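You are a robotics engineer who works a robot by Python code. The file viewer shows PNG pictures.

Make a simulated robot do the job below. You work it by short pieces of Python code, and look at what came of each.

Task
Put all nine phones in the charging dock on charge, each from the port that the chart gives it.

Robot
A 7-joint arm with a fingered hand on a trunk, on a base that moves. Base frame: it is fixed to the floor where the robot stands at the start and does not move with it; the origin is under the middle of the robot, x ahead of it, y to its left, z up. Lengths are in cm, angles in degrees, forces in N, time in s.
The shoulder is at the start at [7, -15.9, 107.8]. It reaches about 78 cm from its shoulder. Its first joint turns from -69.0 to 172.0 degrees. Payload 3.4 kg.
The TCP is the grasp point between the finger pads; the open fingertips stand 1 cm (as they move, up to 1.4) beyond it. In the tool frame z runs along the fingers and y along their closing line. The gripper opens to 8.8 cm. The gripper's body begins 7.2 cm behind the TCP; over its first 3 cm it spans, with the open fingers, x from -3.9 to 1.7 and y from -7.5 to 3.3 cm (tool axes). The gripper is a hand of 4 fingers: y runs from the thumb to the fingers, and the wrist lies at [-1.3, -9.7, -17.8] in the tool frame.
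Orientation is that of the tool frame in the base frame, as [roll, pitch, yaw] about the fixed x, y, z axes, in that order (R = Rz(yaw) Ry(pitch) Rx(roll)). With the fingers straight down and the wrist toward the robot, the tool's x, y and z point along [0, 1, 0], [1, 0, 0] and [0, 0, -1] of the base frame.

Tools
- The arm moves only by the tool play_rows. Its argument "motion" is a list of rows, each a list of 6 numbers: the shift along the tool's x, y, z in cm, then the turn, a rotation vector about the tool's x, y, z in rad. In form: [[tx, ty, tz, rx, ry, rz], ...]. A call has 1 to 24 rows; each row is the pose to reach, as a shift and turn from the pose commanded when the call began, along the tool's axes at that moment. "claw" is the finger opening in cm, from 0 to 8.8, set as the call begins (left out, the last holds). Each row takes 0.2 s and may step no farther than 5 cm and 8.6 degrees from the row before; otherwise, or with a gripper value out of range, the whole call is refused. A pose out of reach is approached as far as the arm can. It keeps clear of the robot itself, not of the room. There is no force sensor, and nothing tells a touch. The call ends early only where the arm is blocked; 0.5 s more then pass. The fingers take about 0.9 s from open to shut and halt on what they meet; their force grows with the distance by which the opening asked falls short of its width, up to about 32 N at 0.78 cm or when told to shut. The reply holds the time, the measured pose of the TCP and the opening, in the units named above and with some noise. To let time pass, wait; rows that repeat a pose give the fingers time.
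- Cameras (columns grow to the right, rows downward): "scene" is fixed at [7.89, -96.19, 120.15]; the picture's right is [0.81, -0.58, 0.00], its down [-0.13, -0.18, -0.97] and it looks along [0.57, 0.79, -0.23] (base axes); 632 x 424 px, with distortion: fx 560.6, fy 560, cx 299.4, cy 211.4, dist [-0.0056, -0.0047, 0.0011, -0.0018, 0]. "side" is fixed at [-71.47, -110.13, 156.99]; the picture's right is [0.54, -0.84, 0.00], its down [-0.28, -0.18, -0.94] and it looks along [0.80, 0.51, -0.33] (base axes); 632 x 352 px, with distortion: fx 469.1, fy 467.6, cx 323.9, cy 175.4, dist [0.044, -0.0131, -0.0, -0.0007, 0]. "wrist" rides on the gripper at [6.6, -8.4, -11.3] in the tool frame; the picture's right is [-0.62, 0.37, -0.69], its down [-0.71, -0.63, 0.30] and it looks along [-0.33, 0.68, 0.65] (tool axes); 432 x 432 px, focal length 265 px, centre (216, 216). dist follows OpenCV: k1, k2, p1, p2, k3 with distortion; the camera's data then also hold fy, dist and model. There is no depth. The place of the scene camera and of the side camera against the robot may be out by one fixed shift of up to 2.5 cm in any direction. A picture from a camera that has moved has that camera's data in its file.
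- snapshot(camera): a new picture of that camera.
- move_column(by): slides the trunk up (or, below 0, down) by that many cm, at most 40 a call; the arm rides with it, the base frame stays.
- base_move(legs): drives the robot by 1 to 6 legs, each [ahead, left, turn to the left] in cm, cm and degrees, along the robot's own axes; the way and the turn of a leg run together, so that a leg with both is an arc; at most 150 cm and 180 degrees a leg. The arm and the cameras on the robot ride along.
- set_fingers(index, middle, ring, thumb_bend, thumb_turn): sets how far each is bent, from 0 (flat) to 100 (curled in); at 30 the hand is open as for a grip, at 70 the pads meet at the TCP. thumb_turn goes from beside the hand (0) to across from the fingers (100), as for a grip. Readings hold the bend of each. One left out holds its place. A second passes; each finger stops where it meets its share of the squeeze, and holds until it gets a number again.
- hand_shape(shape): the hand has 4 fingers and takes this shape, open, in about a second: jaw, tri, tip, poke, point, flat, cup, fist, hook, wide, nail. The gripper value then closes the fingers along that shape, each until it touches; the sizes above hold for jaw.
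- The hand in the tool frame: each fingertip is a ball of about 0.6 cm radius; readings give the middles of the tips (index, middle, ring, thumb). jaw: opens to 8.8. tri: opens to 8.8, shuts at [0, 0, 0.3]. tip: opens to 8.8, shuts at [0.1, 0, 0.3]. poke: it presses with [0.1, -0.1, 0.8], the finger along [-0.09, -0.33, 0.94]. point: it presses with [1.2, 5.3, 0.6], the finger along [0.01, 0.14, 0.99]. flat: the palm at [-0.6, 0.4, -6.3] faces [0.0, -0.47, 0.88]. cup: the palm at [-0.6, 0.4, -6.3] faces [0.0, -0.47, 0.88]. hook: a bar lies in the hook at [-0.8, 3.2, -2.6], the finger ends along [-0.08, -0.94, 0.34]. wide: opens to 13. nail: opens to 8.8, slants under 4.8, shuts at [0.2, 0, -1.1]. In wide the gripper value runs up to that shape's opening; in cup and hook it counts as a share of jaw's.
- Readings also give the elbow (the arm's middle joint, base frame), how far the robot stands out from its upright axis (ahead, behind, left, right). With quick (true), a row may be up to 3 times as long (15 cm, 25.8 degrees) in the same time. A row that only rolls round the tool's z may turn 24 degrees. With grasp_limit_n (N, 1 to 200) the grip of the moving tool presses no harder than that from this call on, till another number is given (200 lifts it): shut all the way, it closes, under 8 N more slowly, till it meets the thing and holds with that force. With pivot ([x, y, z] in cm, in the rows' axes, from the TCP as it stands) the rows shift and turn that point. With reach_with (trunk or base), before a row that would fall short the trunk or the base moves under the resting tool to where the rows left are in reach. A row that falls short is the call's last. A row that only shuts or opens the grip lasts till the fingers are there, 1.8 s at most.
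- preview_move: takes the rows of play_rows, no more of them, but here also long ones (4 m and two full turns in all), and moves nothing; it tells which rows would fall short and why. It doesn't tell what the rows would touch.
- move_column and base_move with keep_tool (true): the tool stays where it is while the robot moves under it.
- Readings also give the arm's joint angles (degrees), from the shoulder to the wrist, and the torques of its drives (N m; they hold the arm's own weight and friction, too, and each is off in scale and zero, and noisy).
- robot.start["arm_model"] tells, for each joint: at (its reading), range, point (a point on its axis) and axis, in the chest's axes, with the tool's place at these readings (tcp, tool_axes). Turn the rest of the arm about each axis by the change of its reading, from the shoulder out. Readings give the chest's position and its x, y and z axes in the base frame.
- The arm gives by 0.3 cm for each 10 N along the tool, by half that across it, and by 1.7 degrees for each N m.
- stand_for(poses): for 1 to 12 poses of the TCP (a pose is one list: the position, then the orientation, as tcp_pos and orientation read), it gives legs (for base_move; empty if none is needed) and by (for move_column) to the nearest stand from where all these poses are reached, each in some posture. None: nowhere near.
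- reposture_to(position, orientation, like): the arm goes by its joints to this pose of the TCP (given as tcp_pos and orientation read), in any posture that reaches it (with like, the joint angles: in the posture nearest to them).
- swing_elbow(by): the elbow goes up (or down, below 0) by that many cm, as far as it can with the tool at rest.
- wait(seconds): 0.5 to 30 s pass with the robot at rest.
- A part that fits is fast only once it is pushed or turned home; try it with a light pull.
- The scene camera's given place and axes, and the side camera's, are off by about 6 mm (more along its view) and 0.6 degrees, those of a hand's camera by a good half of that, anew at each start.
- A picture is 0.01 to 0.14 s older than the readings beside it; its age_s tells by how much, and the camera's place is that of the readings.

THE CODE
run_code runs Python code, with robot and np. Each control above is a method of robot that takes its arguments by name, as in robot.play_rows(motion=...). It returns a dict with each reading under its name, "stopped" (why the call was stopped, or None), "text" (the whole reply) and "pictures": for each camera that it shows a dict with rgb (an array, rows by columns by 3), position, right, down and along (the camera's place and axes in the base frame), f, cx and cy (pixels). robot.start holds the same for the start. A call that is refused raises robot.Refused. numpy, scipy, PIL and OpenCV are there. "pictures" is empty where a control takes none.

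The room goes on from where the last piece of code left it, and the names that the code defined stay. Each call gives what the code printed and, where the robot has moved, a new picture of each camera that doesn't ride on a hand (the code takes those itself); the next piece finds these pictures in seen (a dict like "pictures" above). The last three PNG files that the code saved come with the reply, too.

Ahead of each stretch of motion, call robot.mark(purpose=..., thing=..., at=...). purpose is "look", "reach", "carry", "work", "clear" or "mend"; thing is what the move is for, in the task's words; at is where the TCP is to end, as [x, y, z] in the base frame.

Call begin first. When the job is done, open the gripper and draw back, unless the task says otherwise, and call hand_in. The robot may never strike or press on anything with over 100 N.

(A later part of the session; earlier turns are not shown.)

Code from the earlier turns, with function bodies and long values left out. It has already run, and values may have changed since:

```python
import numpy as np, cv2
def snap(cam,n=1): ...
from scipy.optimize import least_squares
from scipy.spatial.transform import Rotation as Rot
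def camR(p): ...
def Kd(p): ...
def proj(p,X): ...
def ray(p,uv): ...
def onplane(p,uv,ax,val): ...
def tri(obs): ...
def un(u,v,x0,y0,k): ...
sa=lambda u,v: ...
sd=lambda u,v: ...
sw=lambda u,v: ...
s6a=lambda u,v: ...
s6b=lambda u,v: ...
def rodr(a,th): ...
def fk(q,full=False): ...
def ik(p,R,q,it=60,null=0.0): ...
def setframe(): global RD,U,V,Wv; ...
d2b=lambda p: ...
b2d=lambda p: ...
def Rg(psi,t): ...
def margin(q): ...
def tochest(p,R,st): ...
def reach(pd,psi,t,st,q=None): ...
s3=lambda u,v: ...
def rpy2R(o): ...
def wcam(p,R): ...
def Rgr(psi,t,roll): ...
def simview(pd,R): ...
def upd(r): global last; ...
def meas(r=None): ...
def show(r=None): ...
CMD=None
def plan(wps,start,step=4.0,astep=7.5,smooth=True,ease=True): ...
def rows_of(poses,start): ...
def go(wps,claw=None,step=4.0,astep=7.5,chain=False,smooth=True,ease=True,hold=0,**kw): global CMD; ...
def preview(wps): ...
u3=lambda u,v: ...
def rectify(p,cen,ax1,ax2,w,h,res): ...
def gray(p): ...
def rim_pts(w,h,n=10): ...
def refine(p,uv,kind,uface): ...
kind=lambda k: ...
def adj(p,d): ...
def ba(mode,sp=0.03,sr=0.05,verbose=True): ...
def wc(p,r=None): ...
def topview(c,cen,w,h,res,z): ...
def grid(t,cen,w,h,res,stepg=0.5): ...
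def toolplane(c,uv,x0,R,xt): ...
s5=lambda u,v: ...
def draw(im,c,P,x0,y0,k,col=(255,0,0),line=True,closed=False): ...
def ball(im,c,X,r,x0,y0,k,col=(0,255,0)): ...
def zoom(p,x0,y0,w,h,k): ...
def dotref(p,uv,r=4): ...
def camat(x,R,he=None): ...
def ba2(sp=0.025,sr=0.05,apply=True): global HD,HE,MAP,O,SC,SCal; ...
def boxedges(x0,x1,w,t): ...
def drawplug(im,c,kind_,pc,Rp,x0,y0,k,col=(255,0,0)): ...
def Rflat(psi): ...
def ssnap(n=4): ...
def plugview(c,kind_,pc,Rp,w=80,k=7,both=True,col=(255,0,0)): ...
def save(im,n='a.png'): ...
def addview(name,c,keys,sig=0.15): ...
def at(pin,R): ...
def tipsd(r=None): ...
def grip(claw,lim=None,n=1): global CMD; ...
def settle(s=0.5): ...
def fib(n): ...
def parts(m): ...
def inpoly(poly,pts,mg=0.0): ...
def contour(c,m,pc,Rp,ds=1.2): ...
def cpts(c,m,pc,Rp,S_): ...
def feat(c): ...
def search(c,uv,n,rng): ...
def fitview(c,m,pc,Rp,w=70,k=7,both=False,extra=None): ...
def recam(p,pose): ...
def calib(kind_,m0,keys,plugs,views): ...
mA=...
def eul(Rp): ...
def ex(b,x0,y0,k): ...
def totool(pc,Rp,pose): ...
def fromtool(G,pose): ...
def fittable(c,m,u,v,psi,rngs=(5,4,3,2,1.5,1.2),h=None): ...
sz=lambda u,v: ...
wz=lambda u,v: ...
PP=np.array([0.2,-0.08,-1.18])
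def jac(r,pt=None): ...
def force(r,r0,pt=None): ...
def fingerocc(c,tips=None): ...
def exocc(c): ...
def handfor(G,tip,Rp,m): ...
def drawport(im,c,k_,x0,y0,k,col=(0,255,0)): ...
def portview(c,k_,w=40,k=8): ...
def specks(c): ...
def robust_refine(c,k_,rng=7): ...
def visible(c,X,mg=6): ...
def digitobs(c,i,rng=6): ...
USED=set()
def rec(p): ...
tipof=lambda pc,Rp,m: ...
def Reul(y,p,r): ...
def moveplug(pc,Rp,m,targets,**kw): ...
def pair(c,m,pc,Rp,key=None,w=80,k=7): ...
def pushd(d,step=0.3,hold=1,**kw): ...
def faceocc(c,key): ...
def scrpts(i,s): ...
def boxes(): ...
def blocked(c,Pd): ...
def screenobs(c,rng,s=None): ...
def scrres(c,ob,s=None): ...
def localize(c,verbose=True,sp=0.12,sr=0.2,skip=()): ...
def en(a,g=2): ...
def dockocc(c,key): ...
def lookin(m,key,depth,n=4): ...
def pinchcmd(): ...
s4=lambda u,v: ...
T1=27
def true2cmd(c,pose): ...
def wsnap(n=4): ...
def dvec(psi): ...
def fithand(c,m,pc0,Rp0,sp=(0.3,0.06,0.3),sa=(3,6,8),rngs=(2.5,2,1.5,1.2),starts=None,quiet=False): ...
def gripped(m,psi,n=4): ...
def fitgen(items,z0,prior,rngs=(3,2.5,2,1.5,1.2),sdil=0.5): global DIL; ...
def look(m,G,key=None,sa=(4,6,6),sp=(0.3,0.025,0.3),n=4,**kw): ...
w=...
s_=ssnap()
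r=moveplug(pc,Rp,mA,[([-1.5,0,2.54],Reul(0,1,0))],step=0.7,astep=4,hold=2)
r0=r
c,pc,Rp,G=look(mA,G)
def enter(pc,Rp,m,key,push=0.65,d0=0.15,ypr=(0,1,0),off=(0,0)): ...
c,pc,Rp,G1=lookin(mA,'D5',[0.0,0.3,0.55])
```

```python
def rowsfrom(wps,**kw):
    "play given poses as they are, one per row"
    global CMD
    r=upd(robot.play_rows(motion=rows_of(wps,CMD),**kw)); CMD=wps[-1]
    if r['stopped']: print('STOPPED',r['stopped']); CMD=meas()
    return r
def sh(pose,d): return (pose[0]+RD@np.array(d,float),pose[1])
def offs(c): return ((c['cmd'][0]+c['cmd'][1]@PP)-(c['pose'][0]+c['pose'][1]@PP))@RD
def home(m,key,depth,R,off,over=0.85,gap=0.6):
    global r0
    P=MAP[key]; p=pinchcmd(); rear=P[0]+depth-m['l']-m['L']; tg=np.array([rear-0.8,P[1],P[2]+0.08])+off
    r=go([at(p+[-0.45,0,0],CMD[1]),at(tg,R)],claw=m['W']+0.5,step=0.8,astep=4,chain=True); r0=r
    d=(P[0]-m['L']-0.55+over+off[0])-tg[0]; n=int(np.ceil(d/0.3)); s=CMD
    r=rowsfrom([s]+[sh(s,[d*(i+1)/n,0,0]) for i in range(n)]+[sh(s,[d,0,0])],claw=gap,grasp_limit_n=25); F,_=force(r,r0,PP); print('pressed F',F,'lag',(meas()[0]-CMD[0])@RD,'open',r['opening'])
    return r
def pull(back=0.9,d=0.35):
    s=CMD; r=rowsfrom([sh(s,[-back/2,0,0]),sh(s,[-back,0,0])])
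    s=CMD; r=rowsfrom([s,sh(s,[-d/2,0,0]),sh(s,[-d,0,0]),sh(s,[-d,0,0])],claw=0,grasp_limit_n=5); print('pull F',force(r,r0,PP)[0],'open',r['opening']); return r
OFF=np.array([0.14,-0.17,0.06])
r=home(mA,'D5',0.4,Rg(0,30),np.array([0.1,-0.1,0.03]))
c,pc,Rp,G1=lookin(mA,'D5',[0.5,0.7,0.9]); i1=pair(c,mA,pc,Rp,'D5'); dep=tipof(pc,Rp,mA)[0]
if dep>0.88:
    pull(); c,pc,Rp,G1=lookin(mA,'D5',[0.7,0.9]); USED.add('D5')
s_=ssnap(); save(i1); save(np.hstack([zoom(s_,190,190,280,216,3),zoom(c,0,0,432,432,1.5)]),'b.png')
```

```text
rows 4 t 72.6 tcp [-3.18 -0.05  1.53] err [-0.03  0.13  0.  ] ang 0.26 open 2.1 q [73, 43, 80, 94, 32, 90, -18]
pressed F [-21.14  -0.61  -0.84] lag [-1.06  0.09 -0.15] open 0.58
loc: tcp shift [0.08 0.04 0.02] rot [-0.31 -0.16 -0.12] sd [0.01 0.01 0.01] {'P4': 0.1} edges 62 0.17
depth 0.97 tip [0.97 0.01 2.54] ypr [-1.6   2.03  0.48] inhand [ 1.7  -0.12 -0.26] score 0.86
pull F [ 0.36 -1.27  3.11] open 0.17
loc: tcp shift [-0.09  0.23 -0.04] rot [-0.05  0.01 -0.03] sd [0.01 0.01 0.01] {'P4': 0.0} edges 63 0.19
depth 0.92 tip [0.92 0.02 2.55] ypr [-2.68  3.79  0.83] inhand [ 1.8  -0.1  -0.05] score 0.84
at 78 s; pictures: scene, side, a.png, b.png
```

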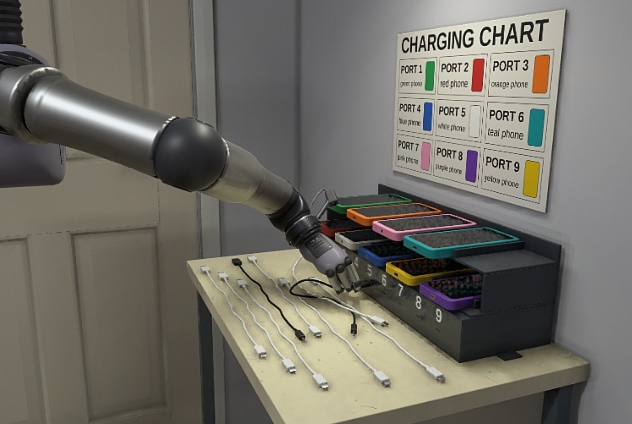

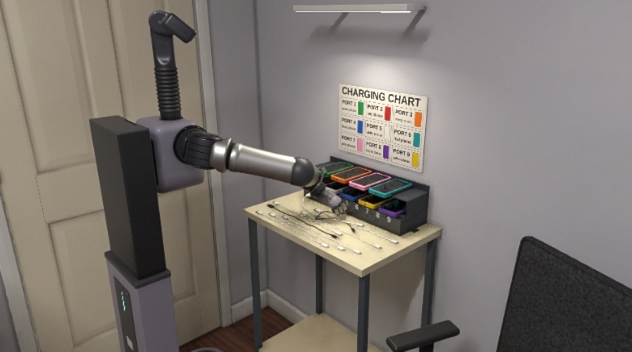

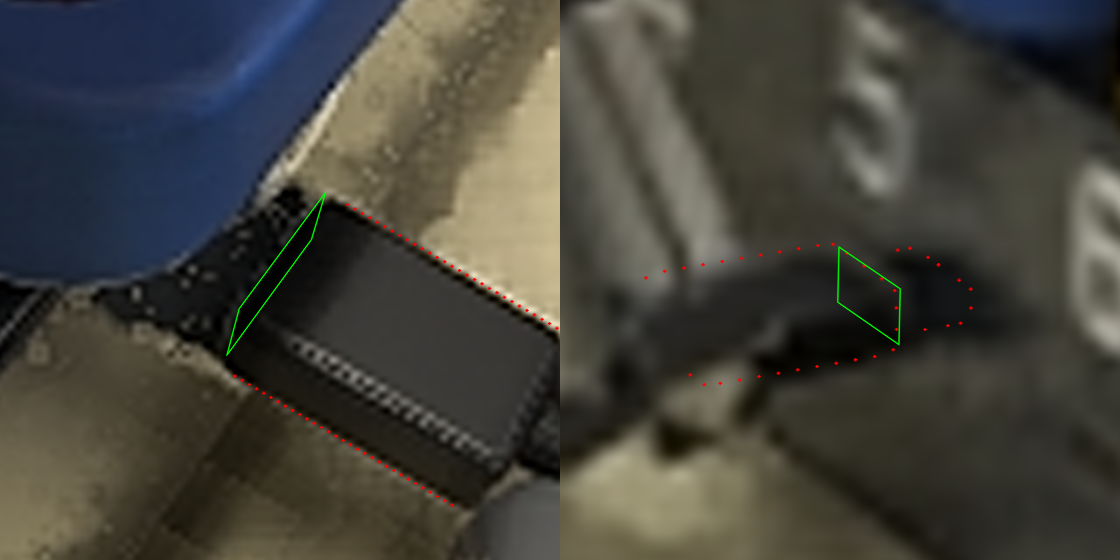

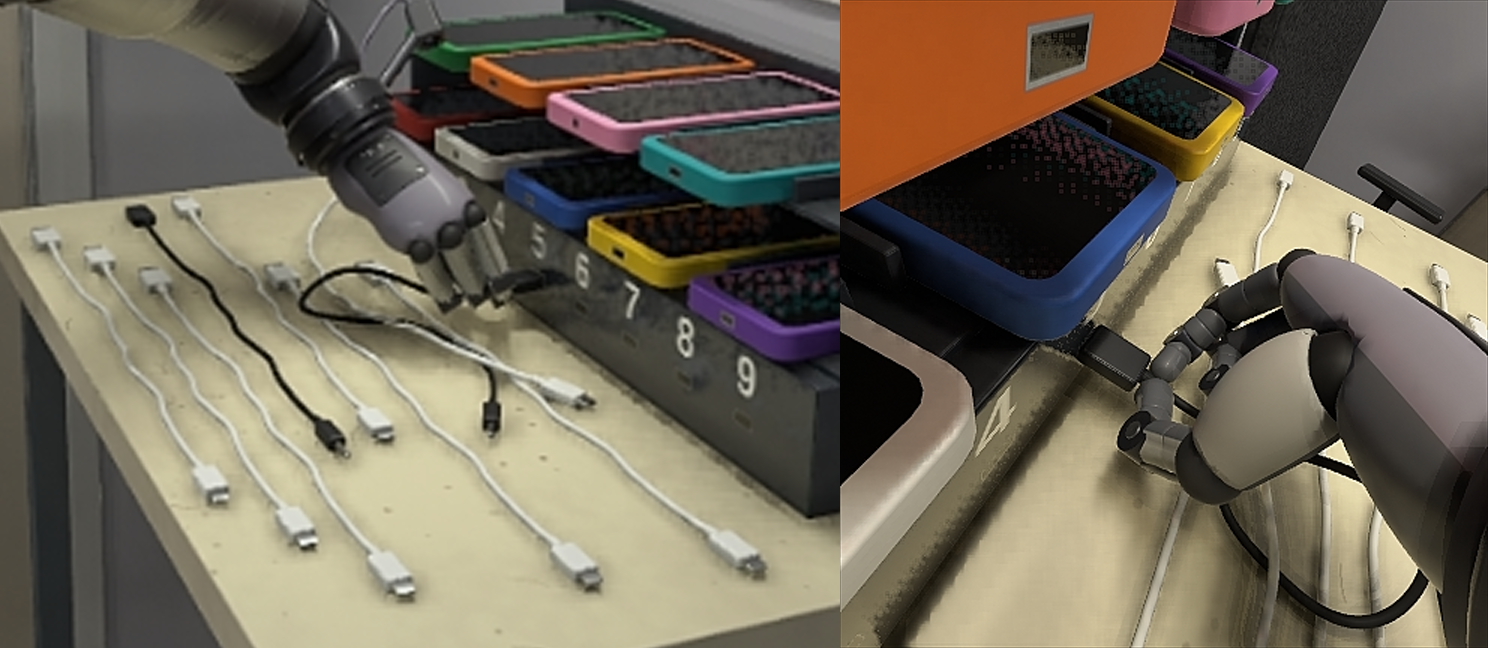

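```python
def release(claw=1.7,up=2.2):
    p=pinchcmd(); R=CMD[1]; s=CMD
    return rowsfrom([s,sh(s,[-0.1,0,0.7]),sh(s,[-0.5,0,up])],claw=claw)
robot.mark(purpose="clear",thing="big plug in port 5",at=list(d2b([-4,0,4])))
release()
robot.mark(purpose="reach",thing="big plug of the white cable for port 4",at=list(d2b([-5.5,9.4,-0.5])))
r=go([at([-6.0,3.5,7.0],Rg(40,T1)),at([-6.2,8.3,4.2],Rg(92,T1))],claw=2.4,step=2,astep=7.5,hold=1); r0=r
c=fingerocc(localize(wsnap())); z=fittable(c,mA,-6.05,9.2,92)
s_=ssnap(); save(np.hstack([zoom(s_,230,200,210,162,4),zoom(c,0,0,432,432,1.5)]))
```

```text
rows 14 t 82.7 tcp [-6.21  8.81  2.87] err [-0.08  0.15 -0.19] ang 0.43 open 2.46 q [92, 57, 58, 100, 60, 17, -109]
loc: tcp shift [ 0.04 -0.03  0.03] rot [-0.1  -0.15 -0.06] sd [0.06 0.04 0.02] {'P1': 0.3, 'D2': 0.1, 'D3': 0.1, 'P4': 0.0, 'n1': 0.3, 'n2': 0.4, 'n3': 0.2} edges 77 0.38
on table [-6.02  9.23 92.4 ] sd [0.01 0.01 0.5 ] rms 0.15
at 83 s; pictures: scene, side, a.png
```

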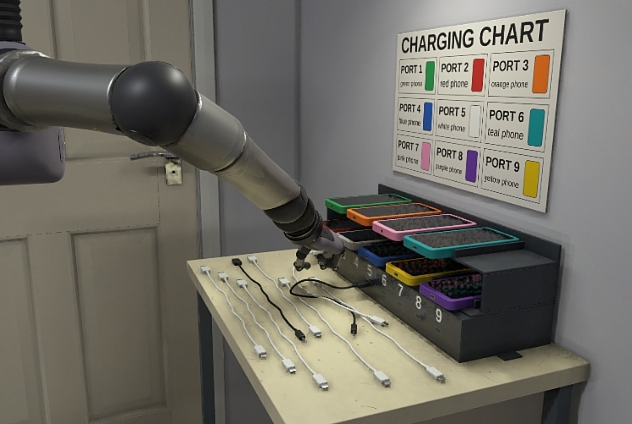

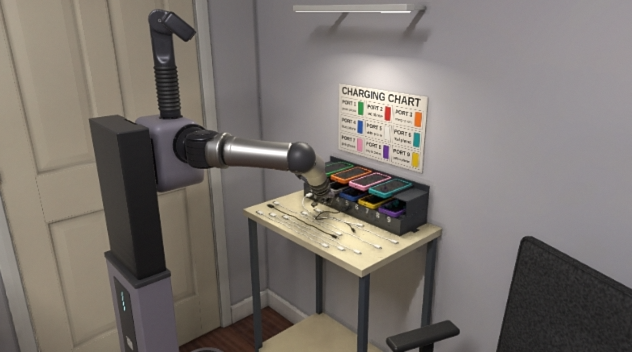

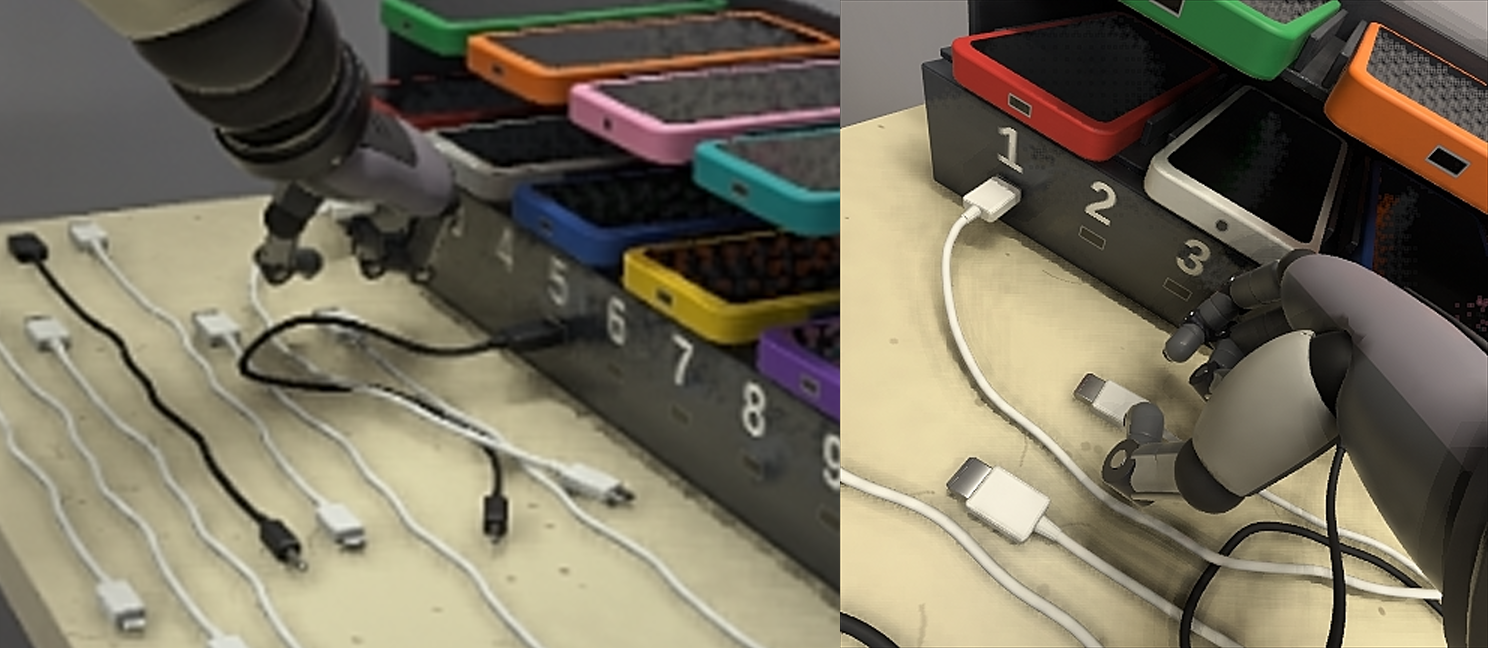

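```python
def pick(c,z,m,t,opt=1,side=0.0,back=0.1,h=0.5,via=()):
    psi=z[2]; R=Rg(psi,t) if opt==1 else Rg(psi+180,-t); g=np.array([z[0],z[1],0])-back*dvec(psi)+side*dvec(psi-90)
    r=go([true2cmd(c,w) for w in via]+[true2cmd(c,at(g+[0,0,1.5],R)),true2cmd(c,at(g+[0,0,h],R))],step=0.9,chain=True); print('down',tipsd().round(2).tolist(),force(r,r0,PP)[0])
    r=grip(0,5,n=3); print(force(r,r0,PP)[0])
    return gripped(m,psi)
c,pc,Rp,G=pick(c,z,mA,T1,side=0.25); save(pair(c,mA,pc,Rp))
```

```text
rows 5 t 84.2 tcp [-5.69  9.64 -0.37] err [-0.03  0.25  0.12] ang 0.20 open 2.48 q [85, 54, 61, 96, 54, 14, -105]
down [[-3.83, 9.4, 0.74], [-7.51, 9.16, 0.7]] [4.03 1.79 0.46]
grip t 85.4 None open 1.22 tips [0.29, 0.99, -0.93] [0.33, -1.51, -1.24] dock [[-4.72, 9.52, 0.57], [-7.21, 9.31, 0.86]]
[ 4.9   3.03 -1.8 ]
loc: tcp shift [-0.03 -0.07 -0.  ] rot [-0.06 -0.   -0.1 ] sd [0.05 0.05 0.02] {'P1': 0.0, 'D2': 0.2, 'D3': 0.2, 'n1': 0.4, 'n2': 0.4, 'n3': 0.2} edges 47 0.23
fit d [-0.05 -0.02 -0.    0.22 -0.27  0.24] sd [1.77 0.94 0.71] rms 0.15 score 0.72
plug [-5.98  9.29  0.42] [92.63  0.27  0.21] inhand [ 0.13 -0.25 -0.85] tips mid [-5.99  9.34  0.72]
at 85 s; pictures: scene, side, a.png
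```

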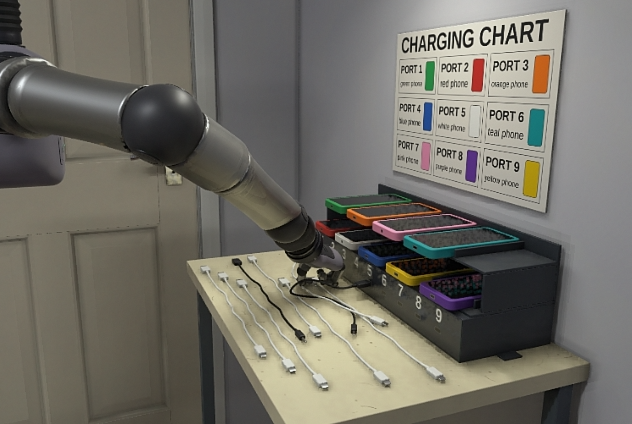

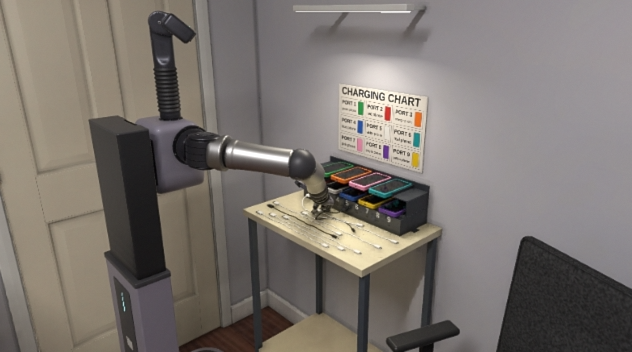

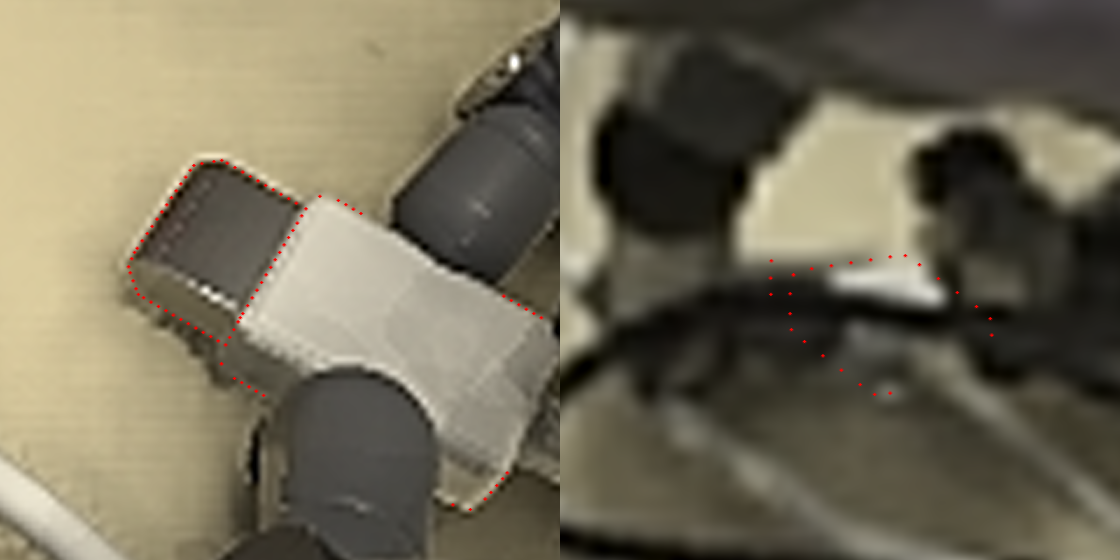

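```python
robot.mark(purpose="carry",thing="big plug of the white cable to port 4",at=list(d2b([-4.5,5,1.8])))
p=pinchcmd(); R=CMD[1]
w=[at(p+[0,0,1.6],R),at([-6.2,8.2,4.2],Rg(78,T1)),at([-6.4,6.0,5.0],Rg(32,29)),handfor(G,[-2.6,5,2.6],Reul(-1.5,3,0),mA)]
r=go(w,step=1.5,astep=7.5,hold=1,chain=True); r0=r
c,pc,Rp,G=look(mA,G); s_=ssnap(); save(np.hstack([pair(c,mA,pc,Rp,'D4'),zoom(s_,240,230,187,140,4)]))
```

```text
rows 15 t 88.7 tcp [-4.34  4.93  1.52] err [ 0.07  0.13 -0.17] ang 0.35 open 1.13 q [66, 36, 88, 94, 29, 99, -17]
loc: tcp shift [-0.04  0.03 -0.03] rot [-0.16 -0.63  0.14] sd [0.03 0.02 0.02] {'D3': 0.1, 'D4': 0.1, 'n4': 0.8} edges 72 0.12
fit d [ 0.05 -0.   -0.03  0.21 -3.83  2.21] sd [2.35 1.38 1.03] rms 0.15 score 0.64
tip [-2.52  5.24  2.5 ] ypr [ 0.59  6.18 -0.14] inhand [ 0.16 -0.24 -0.8 ] tips mid [ 0.18 -0.18 -1.08]
at 89 s; pictures: scene, side, a.png
```

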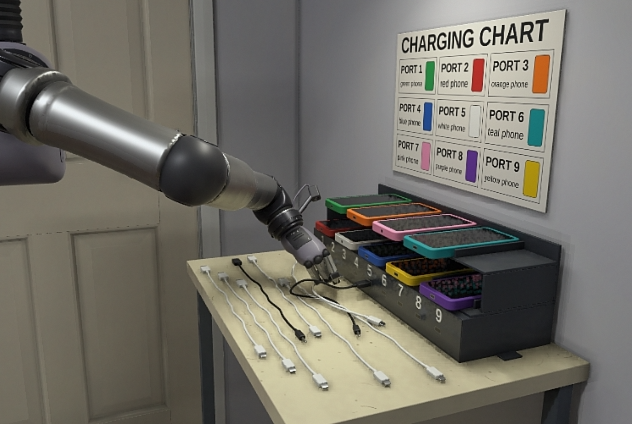

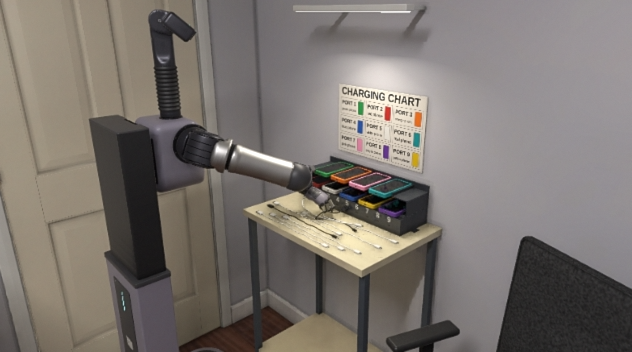

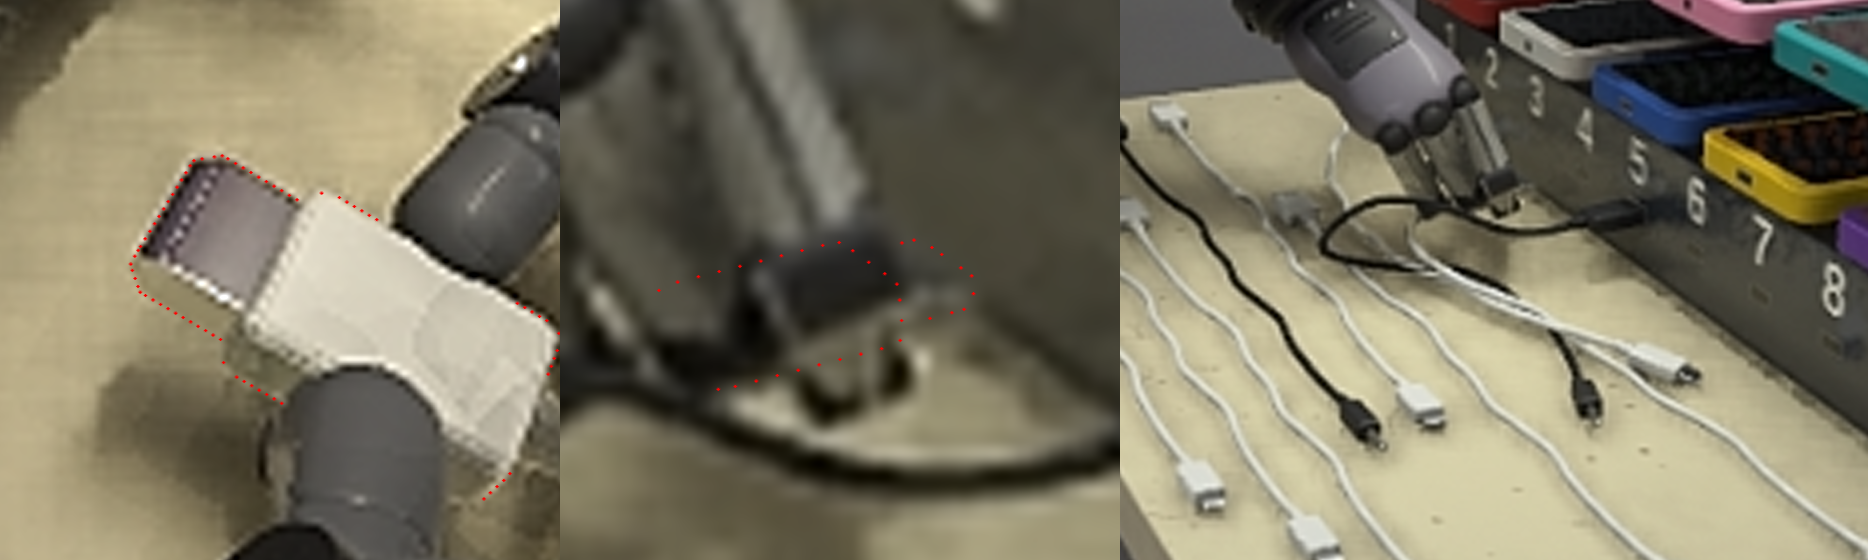

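```python
robot.mark(purpose="work",thing="big plug of the white cable into port 4",at=list(d2b([-2.5,5,1.6])))
OFF=offs(c); print(OFF)
ok=enter(pc,Rp,mA,'D4',push=0.6,ypr=(0,6,0),off=(0.02,0.02))
c,pc,Rp,G1=lookin(mA,'D4',[0.0,0.3,0.55]); s_=ssnap(); save(np.hstack([pair(c,mA,pc,Rp,'D4'),zoom(s_,290,175,56,56,10)]))
```

```text
[-0.04 -0.17  0.19]
rows 6 t 90.6 tcp [-1.75  4.64  1.65] err [-0.01  0.05 -0.1 ] ang 0.29 open 1.14 q [67, 33, 89, 87, 30, 96, -20]
mouth F [-0.26 -0.34 -1.74]
rows 4 t 91.7 tcp [-1.34  4.69  1.48] err [-0.2   0.09 -0.27] ang 0.20 open 0.98 q [67, 33, 89, 85, 30, 96, -21]
F [-4.69 -0.64 -1.65] res 2.1
loc: tcp shift [ 0.01 -0.    0.  ] rot [-0.  0. -0.] sd [0.08 0.1  0.12]  edges 5 0.05
depth 0.34 tip [0.34 5.04 2.52] ypr [-2.26  2.69  0.27] inhand [ 0.07 -0.41 -1.04] score 0.55
at 92 s; pictures: scene, side, a.png
```

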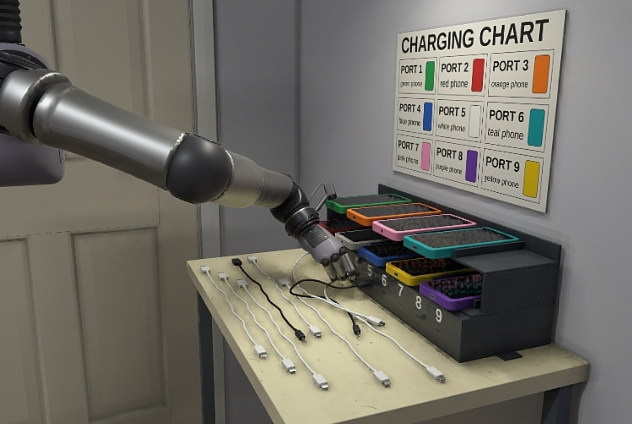

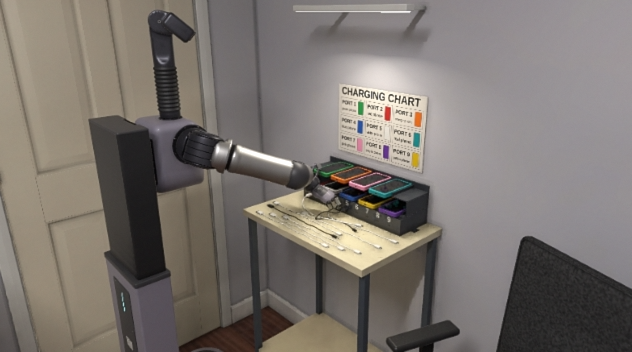

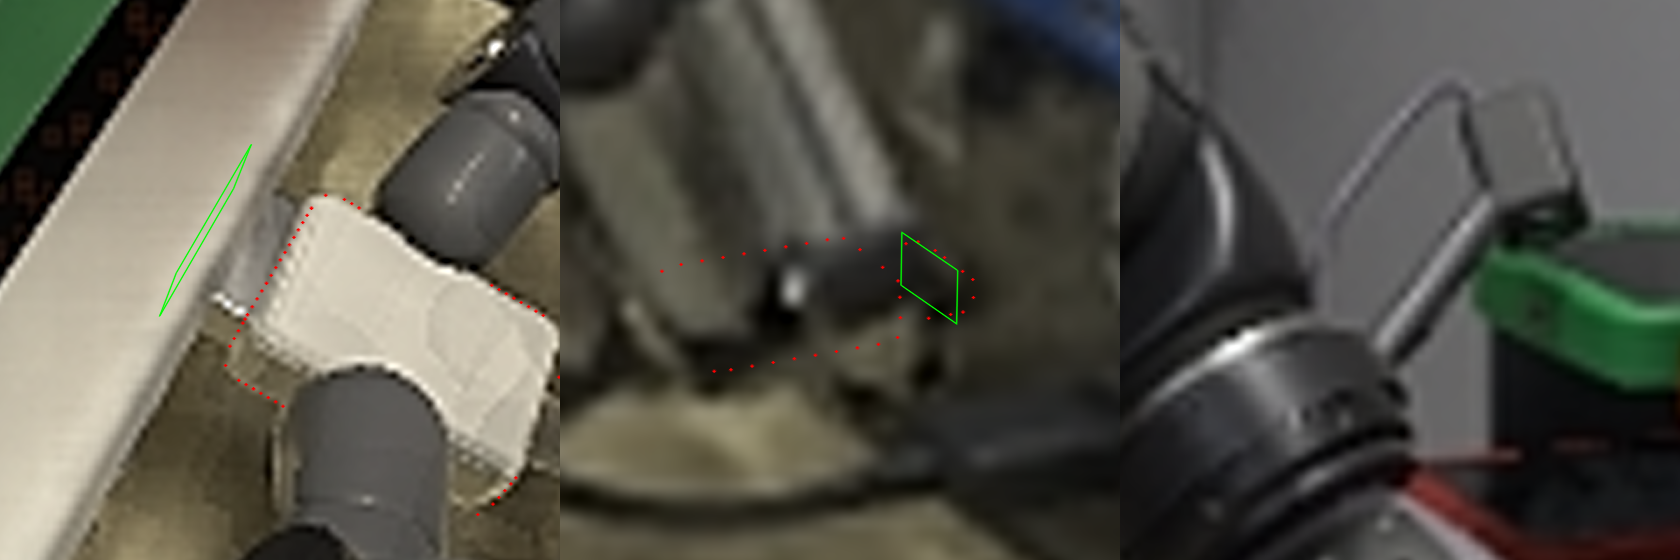

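```python
r=pushd([0.25,0,0],step=0.25,hold=0)
def finish(m,key,depth,R,off,over=0.6,gap=0.6):
    r=home(m,key,depth,R,off,over,gap); l=m['l']
    c,pc,Rp,G1=lookin(m,key,[l-0.45,l-0.25,l-0.03]); i1=pair(c,m,pc,Rp,key); dep=tipof(pc,Rp,m)[0]-MAP[key][0]
    if dep>l-0.08:
        pull(over+0.15); c,pc,Rp,G1=lookin(m,key,[l-0.25,l-0.03]); USED.add(key)
    save(i1); return c,pc,Rp
c,pc,Rp=finish(mA,'D4',0.38,Rg(0,29),OFF)
s_=ssnap(); save(np.hstack([zoom(s_,190,190,280,216,3),zoom(c,0,0,432,432,1.5)]),'b.png')
```

```text
rows 1 t 92.3 tcp [-1.25  4.57  1.52] err [-0.36 -0.03 -0.23] ang 0.20 open 0.96 q [67, 32, 89, 85, 30, 96, -21]
F [-7.98 -1.29 -1.59] res 2.7
rows 4 t 93.7 tcp [-3.21  4.84  1.51] err [ 0.12  0.09 -0.17] ang 0.33 open 2.03 q [67, 36, 88, 92, 29, 97, -19]
pressed F [-14.74  -1.02  -0.39] lag [-0.66  0.25 -0.09] open 0.33
loc: tcp shift [-0.01 -0.08 -0.11] rot [-0.06 -0.26 -0.01] sd [0.02 0.02 0.02] {'P4': 0.1} edges 60 0.13
depth 0.56 tip [0.56 4.96 2.58] ypr [1.37 0.29 0.1 ] inhand [ 1.42  0.02 -0.46] score 0.23
at 96 s; pictures: scene, side, a.png, b.png
```

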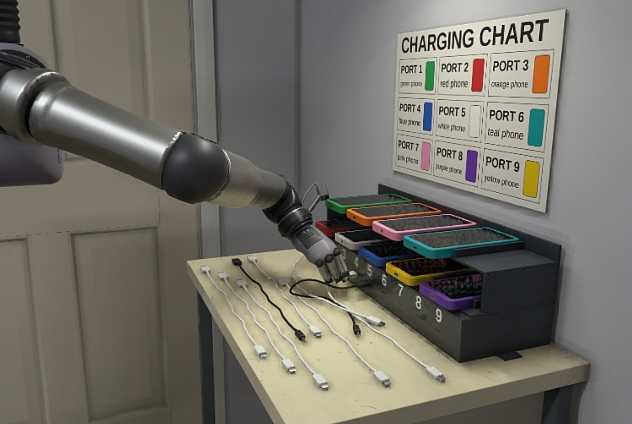

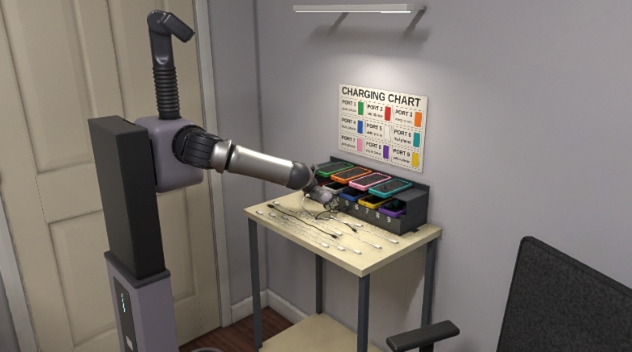

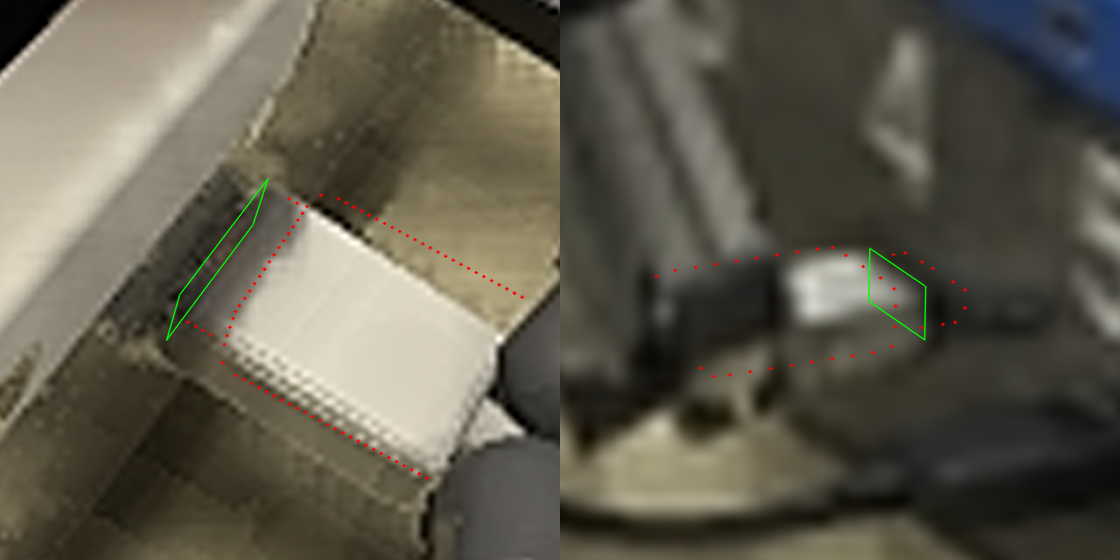

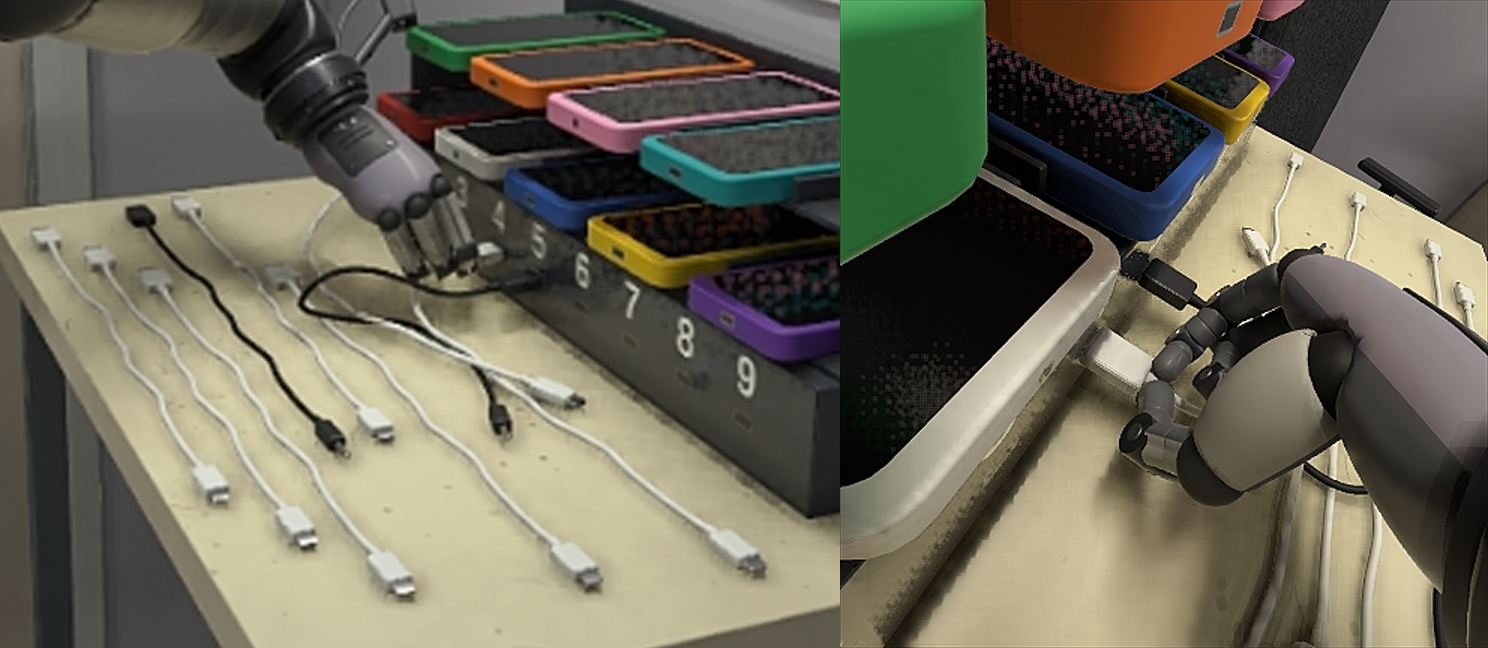

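```python
def lookin(m,key,depth,n=4,c=None):
    "plug known to sit in the socket: fit its depth"
    if c is None: c=dockocc(faceocc(fingerocc(localize(wsnap(n))),key),key)
    P=MAP[key]; best=None; piv=d2b(P)
    for d in np.atleast_1d(depth):
        pc0=d2b(P+[d-m['l']-m['L']/2,0,0])
        def items(z):
            dR=Rot.from_rotvec(np.radians(z[3:])@RD.T).as_matrix(); return [(c,m,piv+dR@(pc0-piv)+RD@z[:3],dR@RD)]
        for pit,dh in((0,0),(-6,-0.06),(6,0.06)):
            z,sd_,rms,dat=fitgen(items,np.array([0,0,dh,0,pit,0.]),lambda z:np.r_[z[:3]/np.array([0.4,0.09,0.09]),z[3:]/6],(3,2,1.5,1.2))
            _,_,pc,Rp=items(z)[0]; S_,tg,w=dat[0]; e=((cpts(c,m,pc,Rp,S_)-tg)*S_[:,4:6]).sum(1); sc=(np.sqrt(w)*np.exp(-(e/0.5)**2)).sum()/(len(w)+10)
            if best is None or sc>best[0]: best=(sc,pc,Rp)
    sc,pc,Rp=best; G2=totool(pc,Rp,c['pose']); print('depth %.2f'%(tipof(pc,Rp,m)[0]-P[0]),'tip',tipof(pc,Rp,m),'ypr',eul(Rp),'inhand',G2[0],'score %.2f'%sc); return c,pc,Rp,G2
c,pc,Rp,_=lookin(mA,'D4',[0.5,0.7,0.92],c=c); save(fitview(c,mA,pc,Rp,70,8,True))
```

```text
depth 0.94 tip [0.94 5.01 2.54] ypr [-3.21  2.53 -0.2 ] inhand [ 1.7  -0.2  -0.17] score 0.64
at 96 s; pictures: a.png
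```

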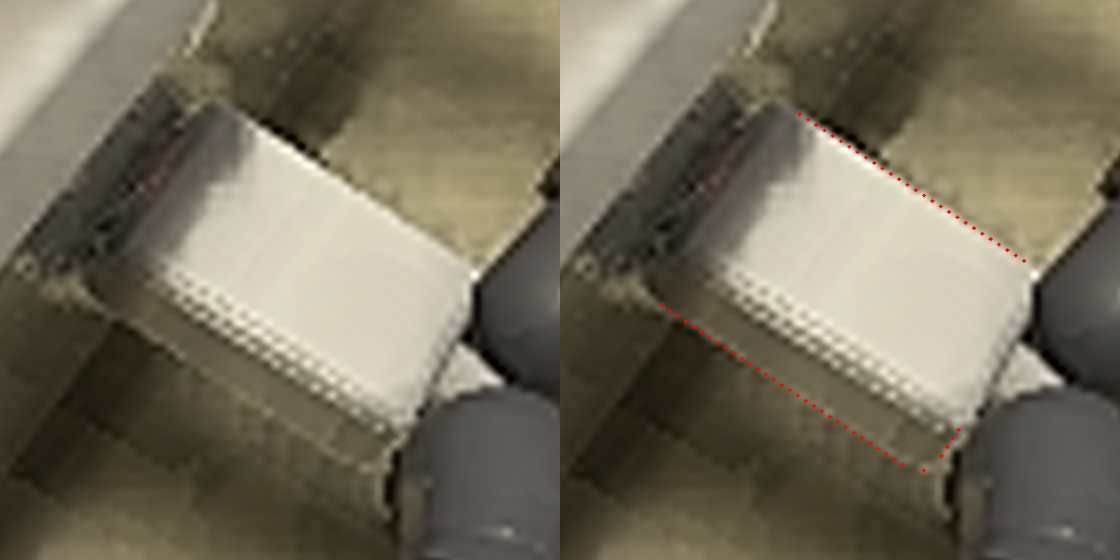

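```python
pull(0.7); c,pc,Rp,_=lookin(mA,'D4',[0.7,0.92]); USED.add('D4')
robot.mark(purpose="clear",thing="big plug in port 4",at=list(d2b([-4,5,4])))
release()
robot.mark(purpose="reach",thing="big plug of the white cable for port 3",at=list(d2b([-11.4,11,-0.5])))
r=go([at([-7.5,7.5,7.0],Rg(40,T1)),at([-11.4,9.6,4.0],Rg(90,T1))],claw=2.15,step=2,astep=7.5,hold=1); r0=r
c=fingerocc(localize(wsnap())); z=fittable(c,mA,-11.44,10.76,90)
cen=[-11,11]; s_=ssnap(); save(np.hstack([zoom(s_,230,220,140,128,5),zoom(c,90,130,213.4,213.4,3)[:640],grid(topview(c,cen,10,12.8,0.02,0.2),cen,10,12.8,0.02)[:640]]))
```

```text
pull F [ 1.42 -0.67  0.93] open 0.18
loc: tcp shift [-0.03  0.02 -0.11] rot [-0.24 -0.37 -0.18] sd [0.02 0.02 0.02] {'P4': 0.1} edges 66 0.11
depth 0.99 tip [0.99 5.02 2.57] ypr [-2.06  3.7  -0.34] inhand [ 1.96 -0.2   0.04] score 0.66
rows 13 t 102.6 tcp [-11.35   9.98   2.97] err [-0.03  0.02  0.11] ang 0.45 open 2.2 q [78, 67, 72, 115, 41, 27, -96]
loc: tcp shift [ 0.01 -0.03 -0.04] rot [-0.02  0.08 -0.04] sd [0.05 0.04 0.02] {'P1': 0.1, 'D2': 0.1, 'D3': 0.1, 'P4': 0.1, 'P5': 0.1, 'n1': 0.2, 'n2': 0.3, 'n3': 0.3, 'T19': 0.2, 'T22': 0.1, 'T23': 0.2, 'T24': 0.1} edges 17 0.20
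on table [-11.44  10.75  89.7 ] sd [0.01 0.01 0.56] rms 0.15
at 103 s; pictures: scene, side, a.png
```

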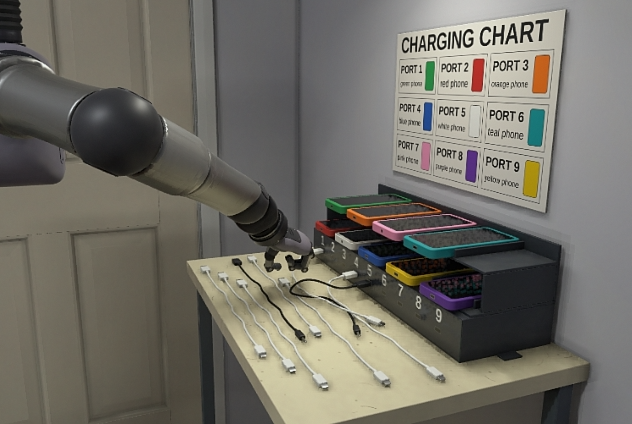

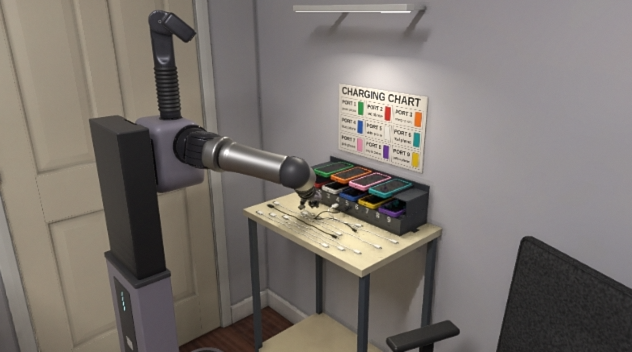

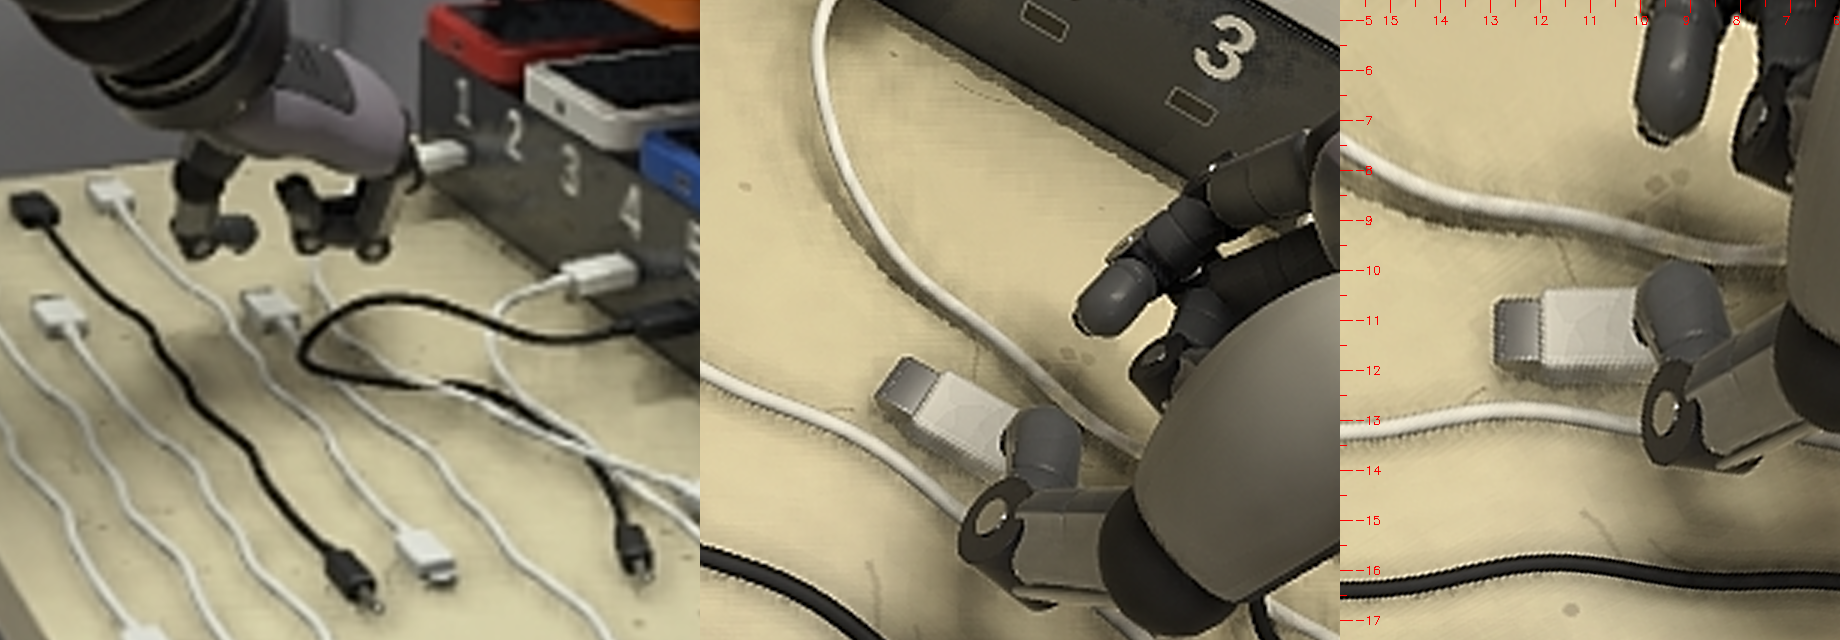

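```python
c,pc,Rp,G=pick(c,z,mA,T1,side=0.3,h=0.45); i1=pair(c,mA,pc,Rp); save(i1)
```

```text
rows 5 t 104.0 tcp [-11.14  11.01  -0.18] err [-0.11 -0.    0.59] ang 0.35 open 2.34 q [73, 62, 73, 110, 33, 25, -90]
down [[-9.45, 10.75, 0.9], [-12.82, 10.67, 0.93]] [-2.82 -2.75 11.79]
grip t 106.3 None open 1.5 tips [0.35, 1.21, -1.17] [0.3, -1.5, -1.26] dock [[-9.91, 10.86, 1.04], [-12.62, 10.78, 1.1]]
[0.67 0.66 7.73]
loc: tcp shift [ 0.   -0.02 -0.06] rot [ 0.01  0.04 -0.06] sd [0.05 0.04 0.02] {'P1': 0.1, 'D2': 0.1, 'D3': 0.1, 'n1': 0.1, 'n2': 0.3, 'n3': 0.3, 'n4': 0.0, 'n5': 0.4, 'T19': 0.2, 'T21': 0.3, 'T22': 0.0, 'T23': 0.1, 'T24': 0.2} edges 0 
fit d [-0.01 -0.05 -0.   -0.25 -0.77 -1.29] sd [1.8  0.95 0.71] rms 0.14 score 0.70
plug [-11.22  10.78   0.42] [88.42  0.77 -0.25] inhand [ 0.05 -0.1  -0.7 ] tips mid [-11.26  10.79   1.01]
at 106 s; pictures: scene, side, a.png
```

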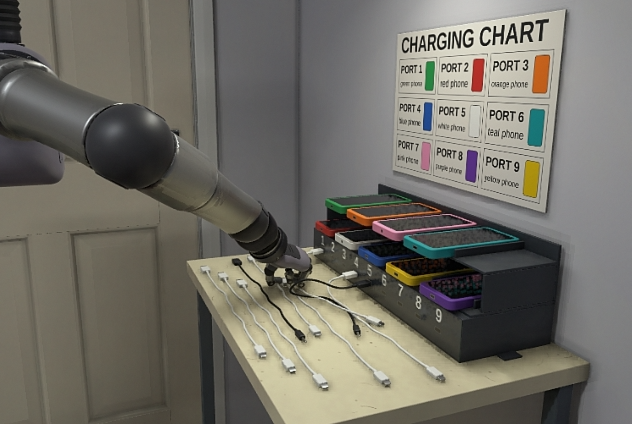

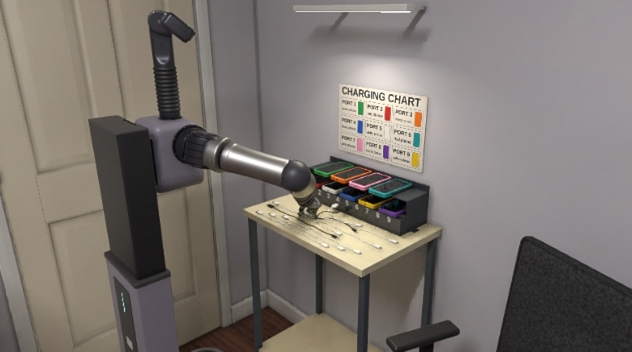

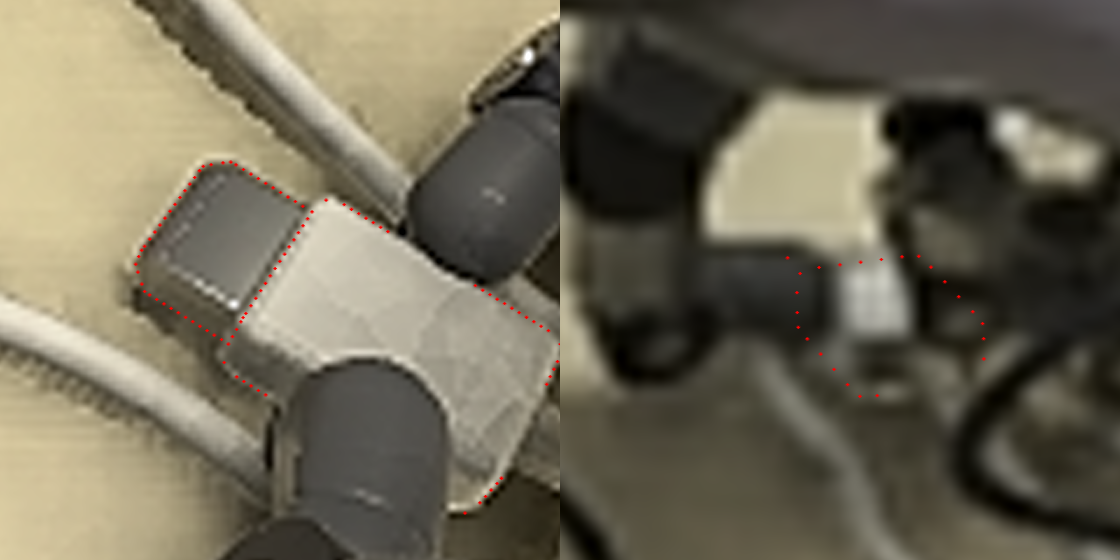

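```python
robot.mark(purpose="carry",thing="big plug of the white cable to port 3",at=list(d2b([-4.5,10,1.8])))
p=pinchcmd(); R=CMD[1]
r=go([at(p+[0,0,1.5],R),at(p+[0.6,0,2.6],R)],step=0.7,chain=True,hold=0)
c,pc,Rp,G=look(mA,G); save(pair(c,mA,pc,Rp))
```

```text
rows 5 t 107.7 tcp [-10.43  11.04   1.92] err [-0.    0.02  0.09] ang 0.22 open 1.38 q [78, 63, 71, 112, 39, 27, -93]
loc: tcp shift [-0.03 -0.01 -0.04] rot [-0.09  0.06  0.09] sd [0.05 0.05 0.02] {'P1': 0.0, 'D2': 0.1, 'D3': 0.1, 'n1': 0.1, 'n2': 0.3, 'n3': 0.2, 'T19': 0.1, 'T21': 0.2, 'T22': 0.1, 'T23': 0.2, 'T24': 0.1} edges 38 0.15
fit d [ 0.05  0.   -0.07  0.21 -4.26 -0.91] sd [2.19 1.42 1.05] rms 0.10 score 0.75
tip [-10.47  12.9    2.64] ypr [87.43  4.97  0.29] inhand [ 0.06 -0.1  -0.62] tips mid [ 0.27 -0.03 -1.1 ]
at 108 s; pictures: scene, side, a.png
```

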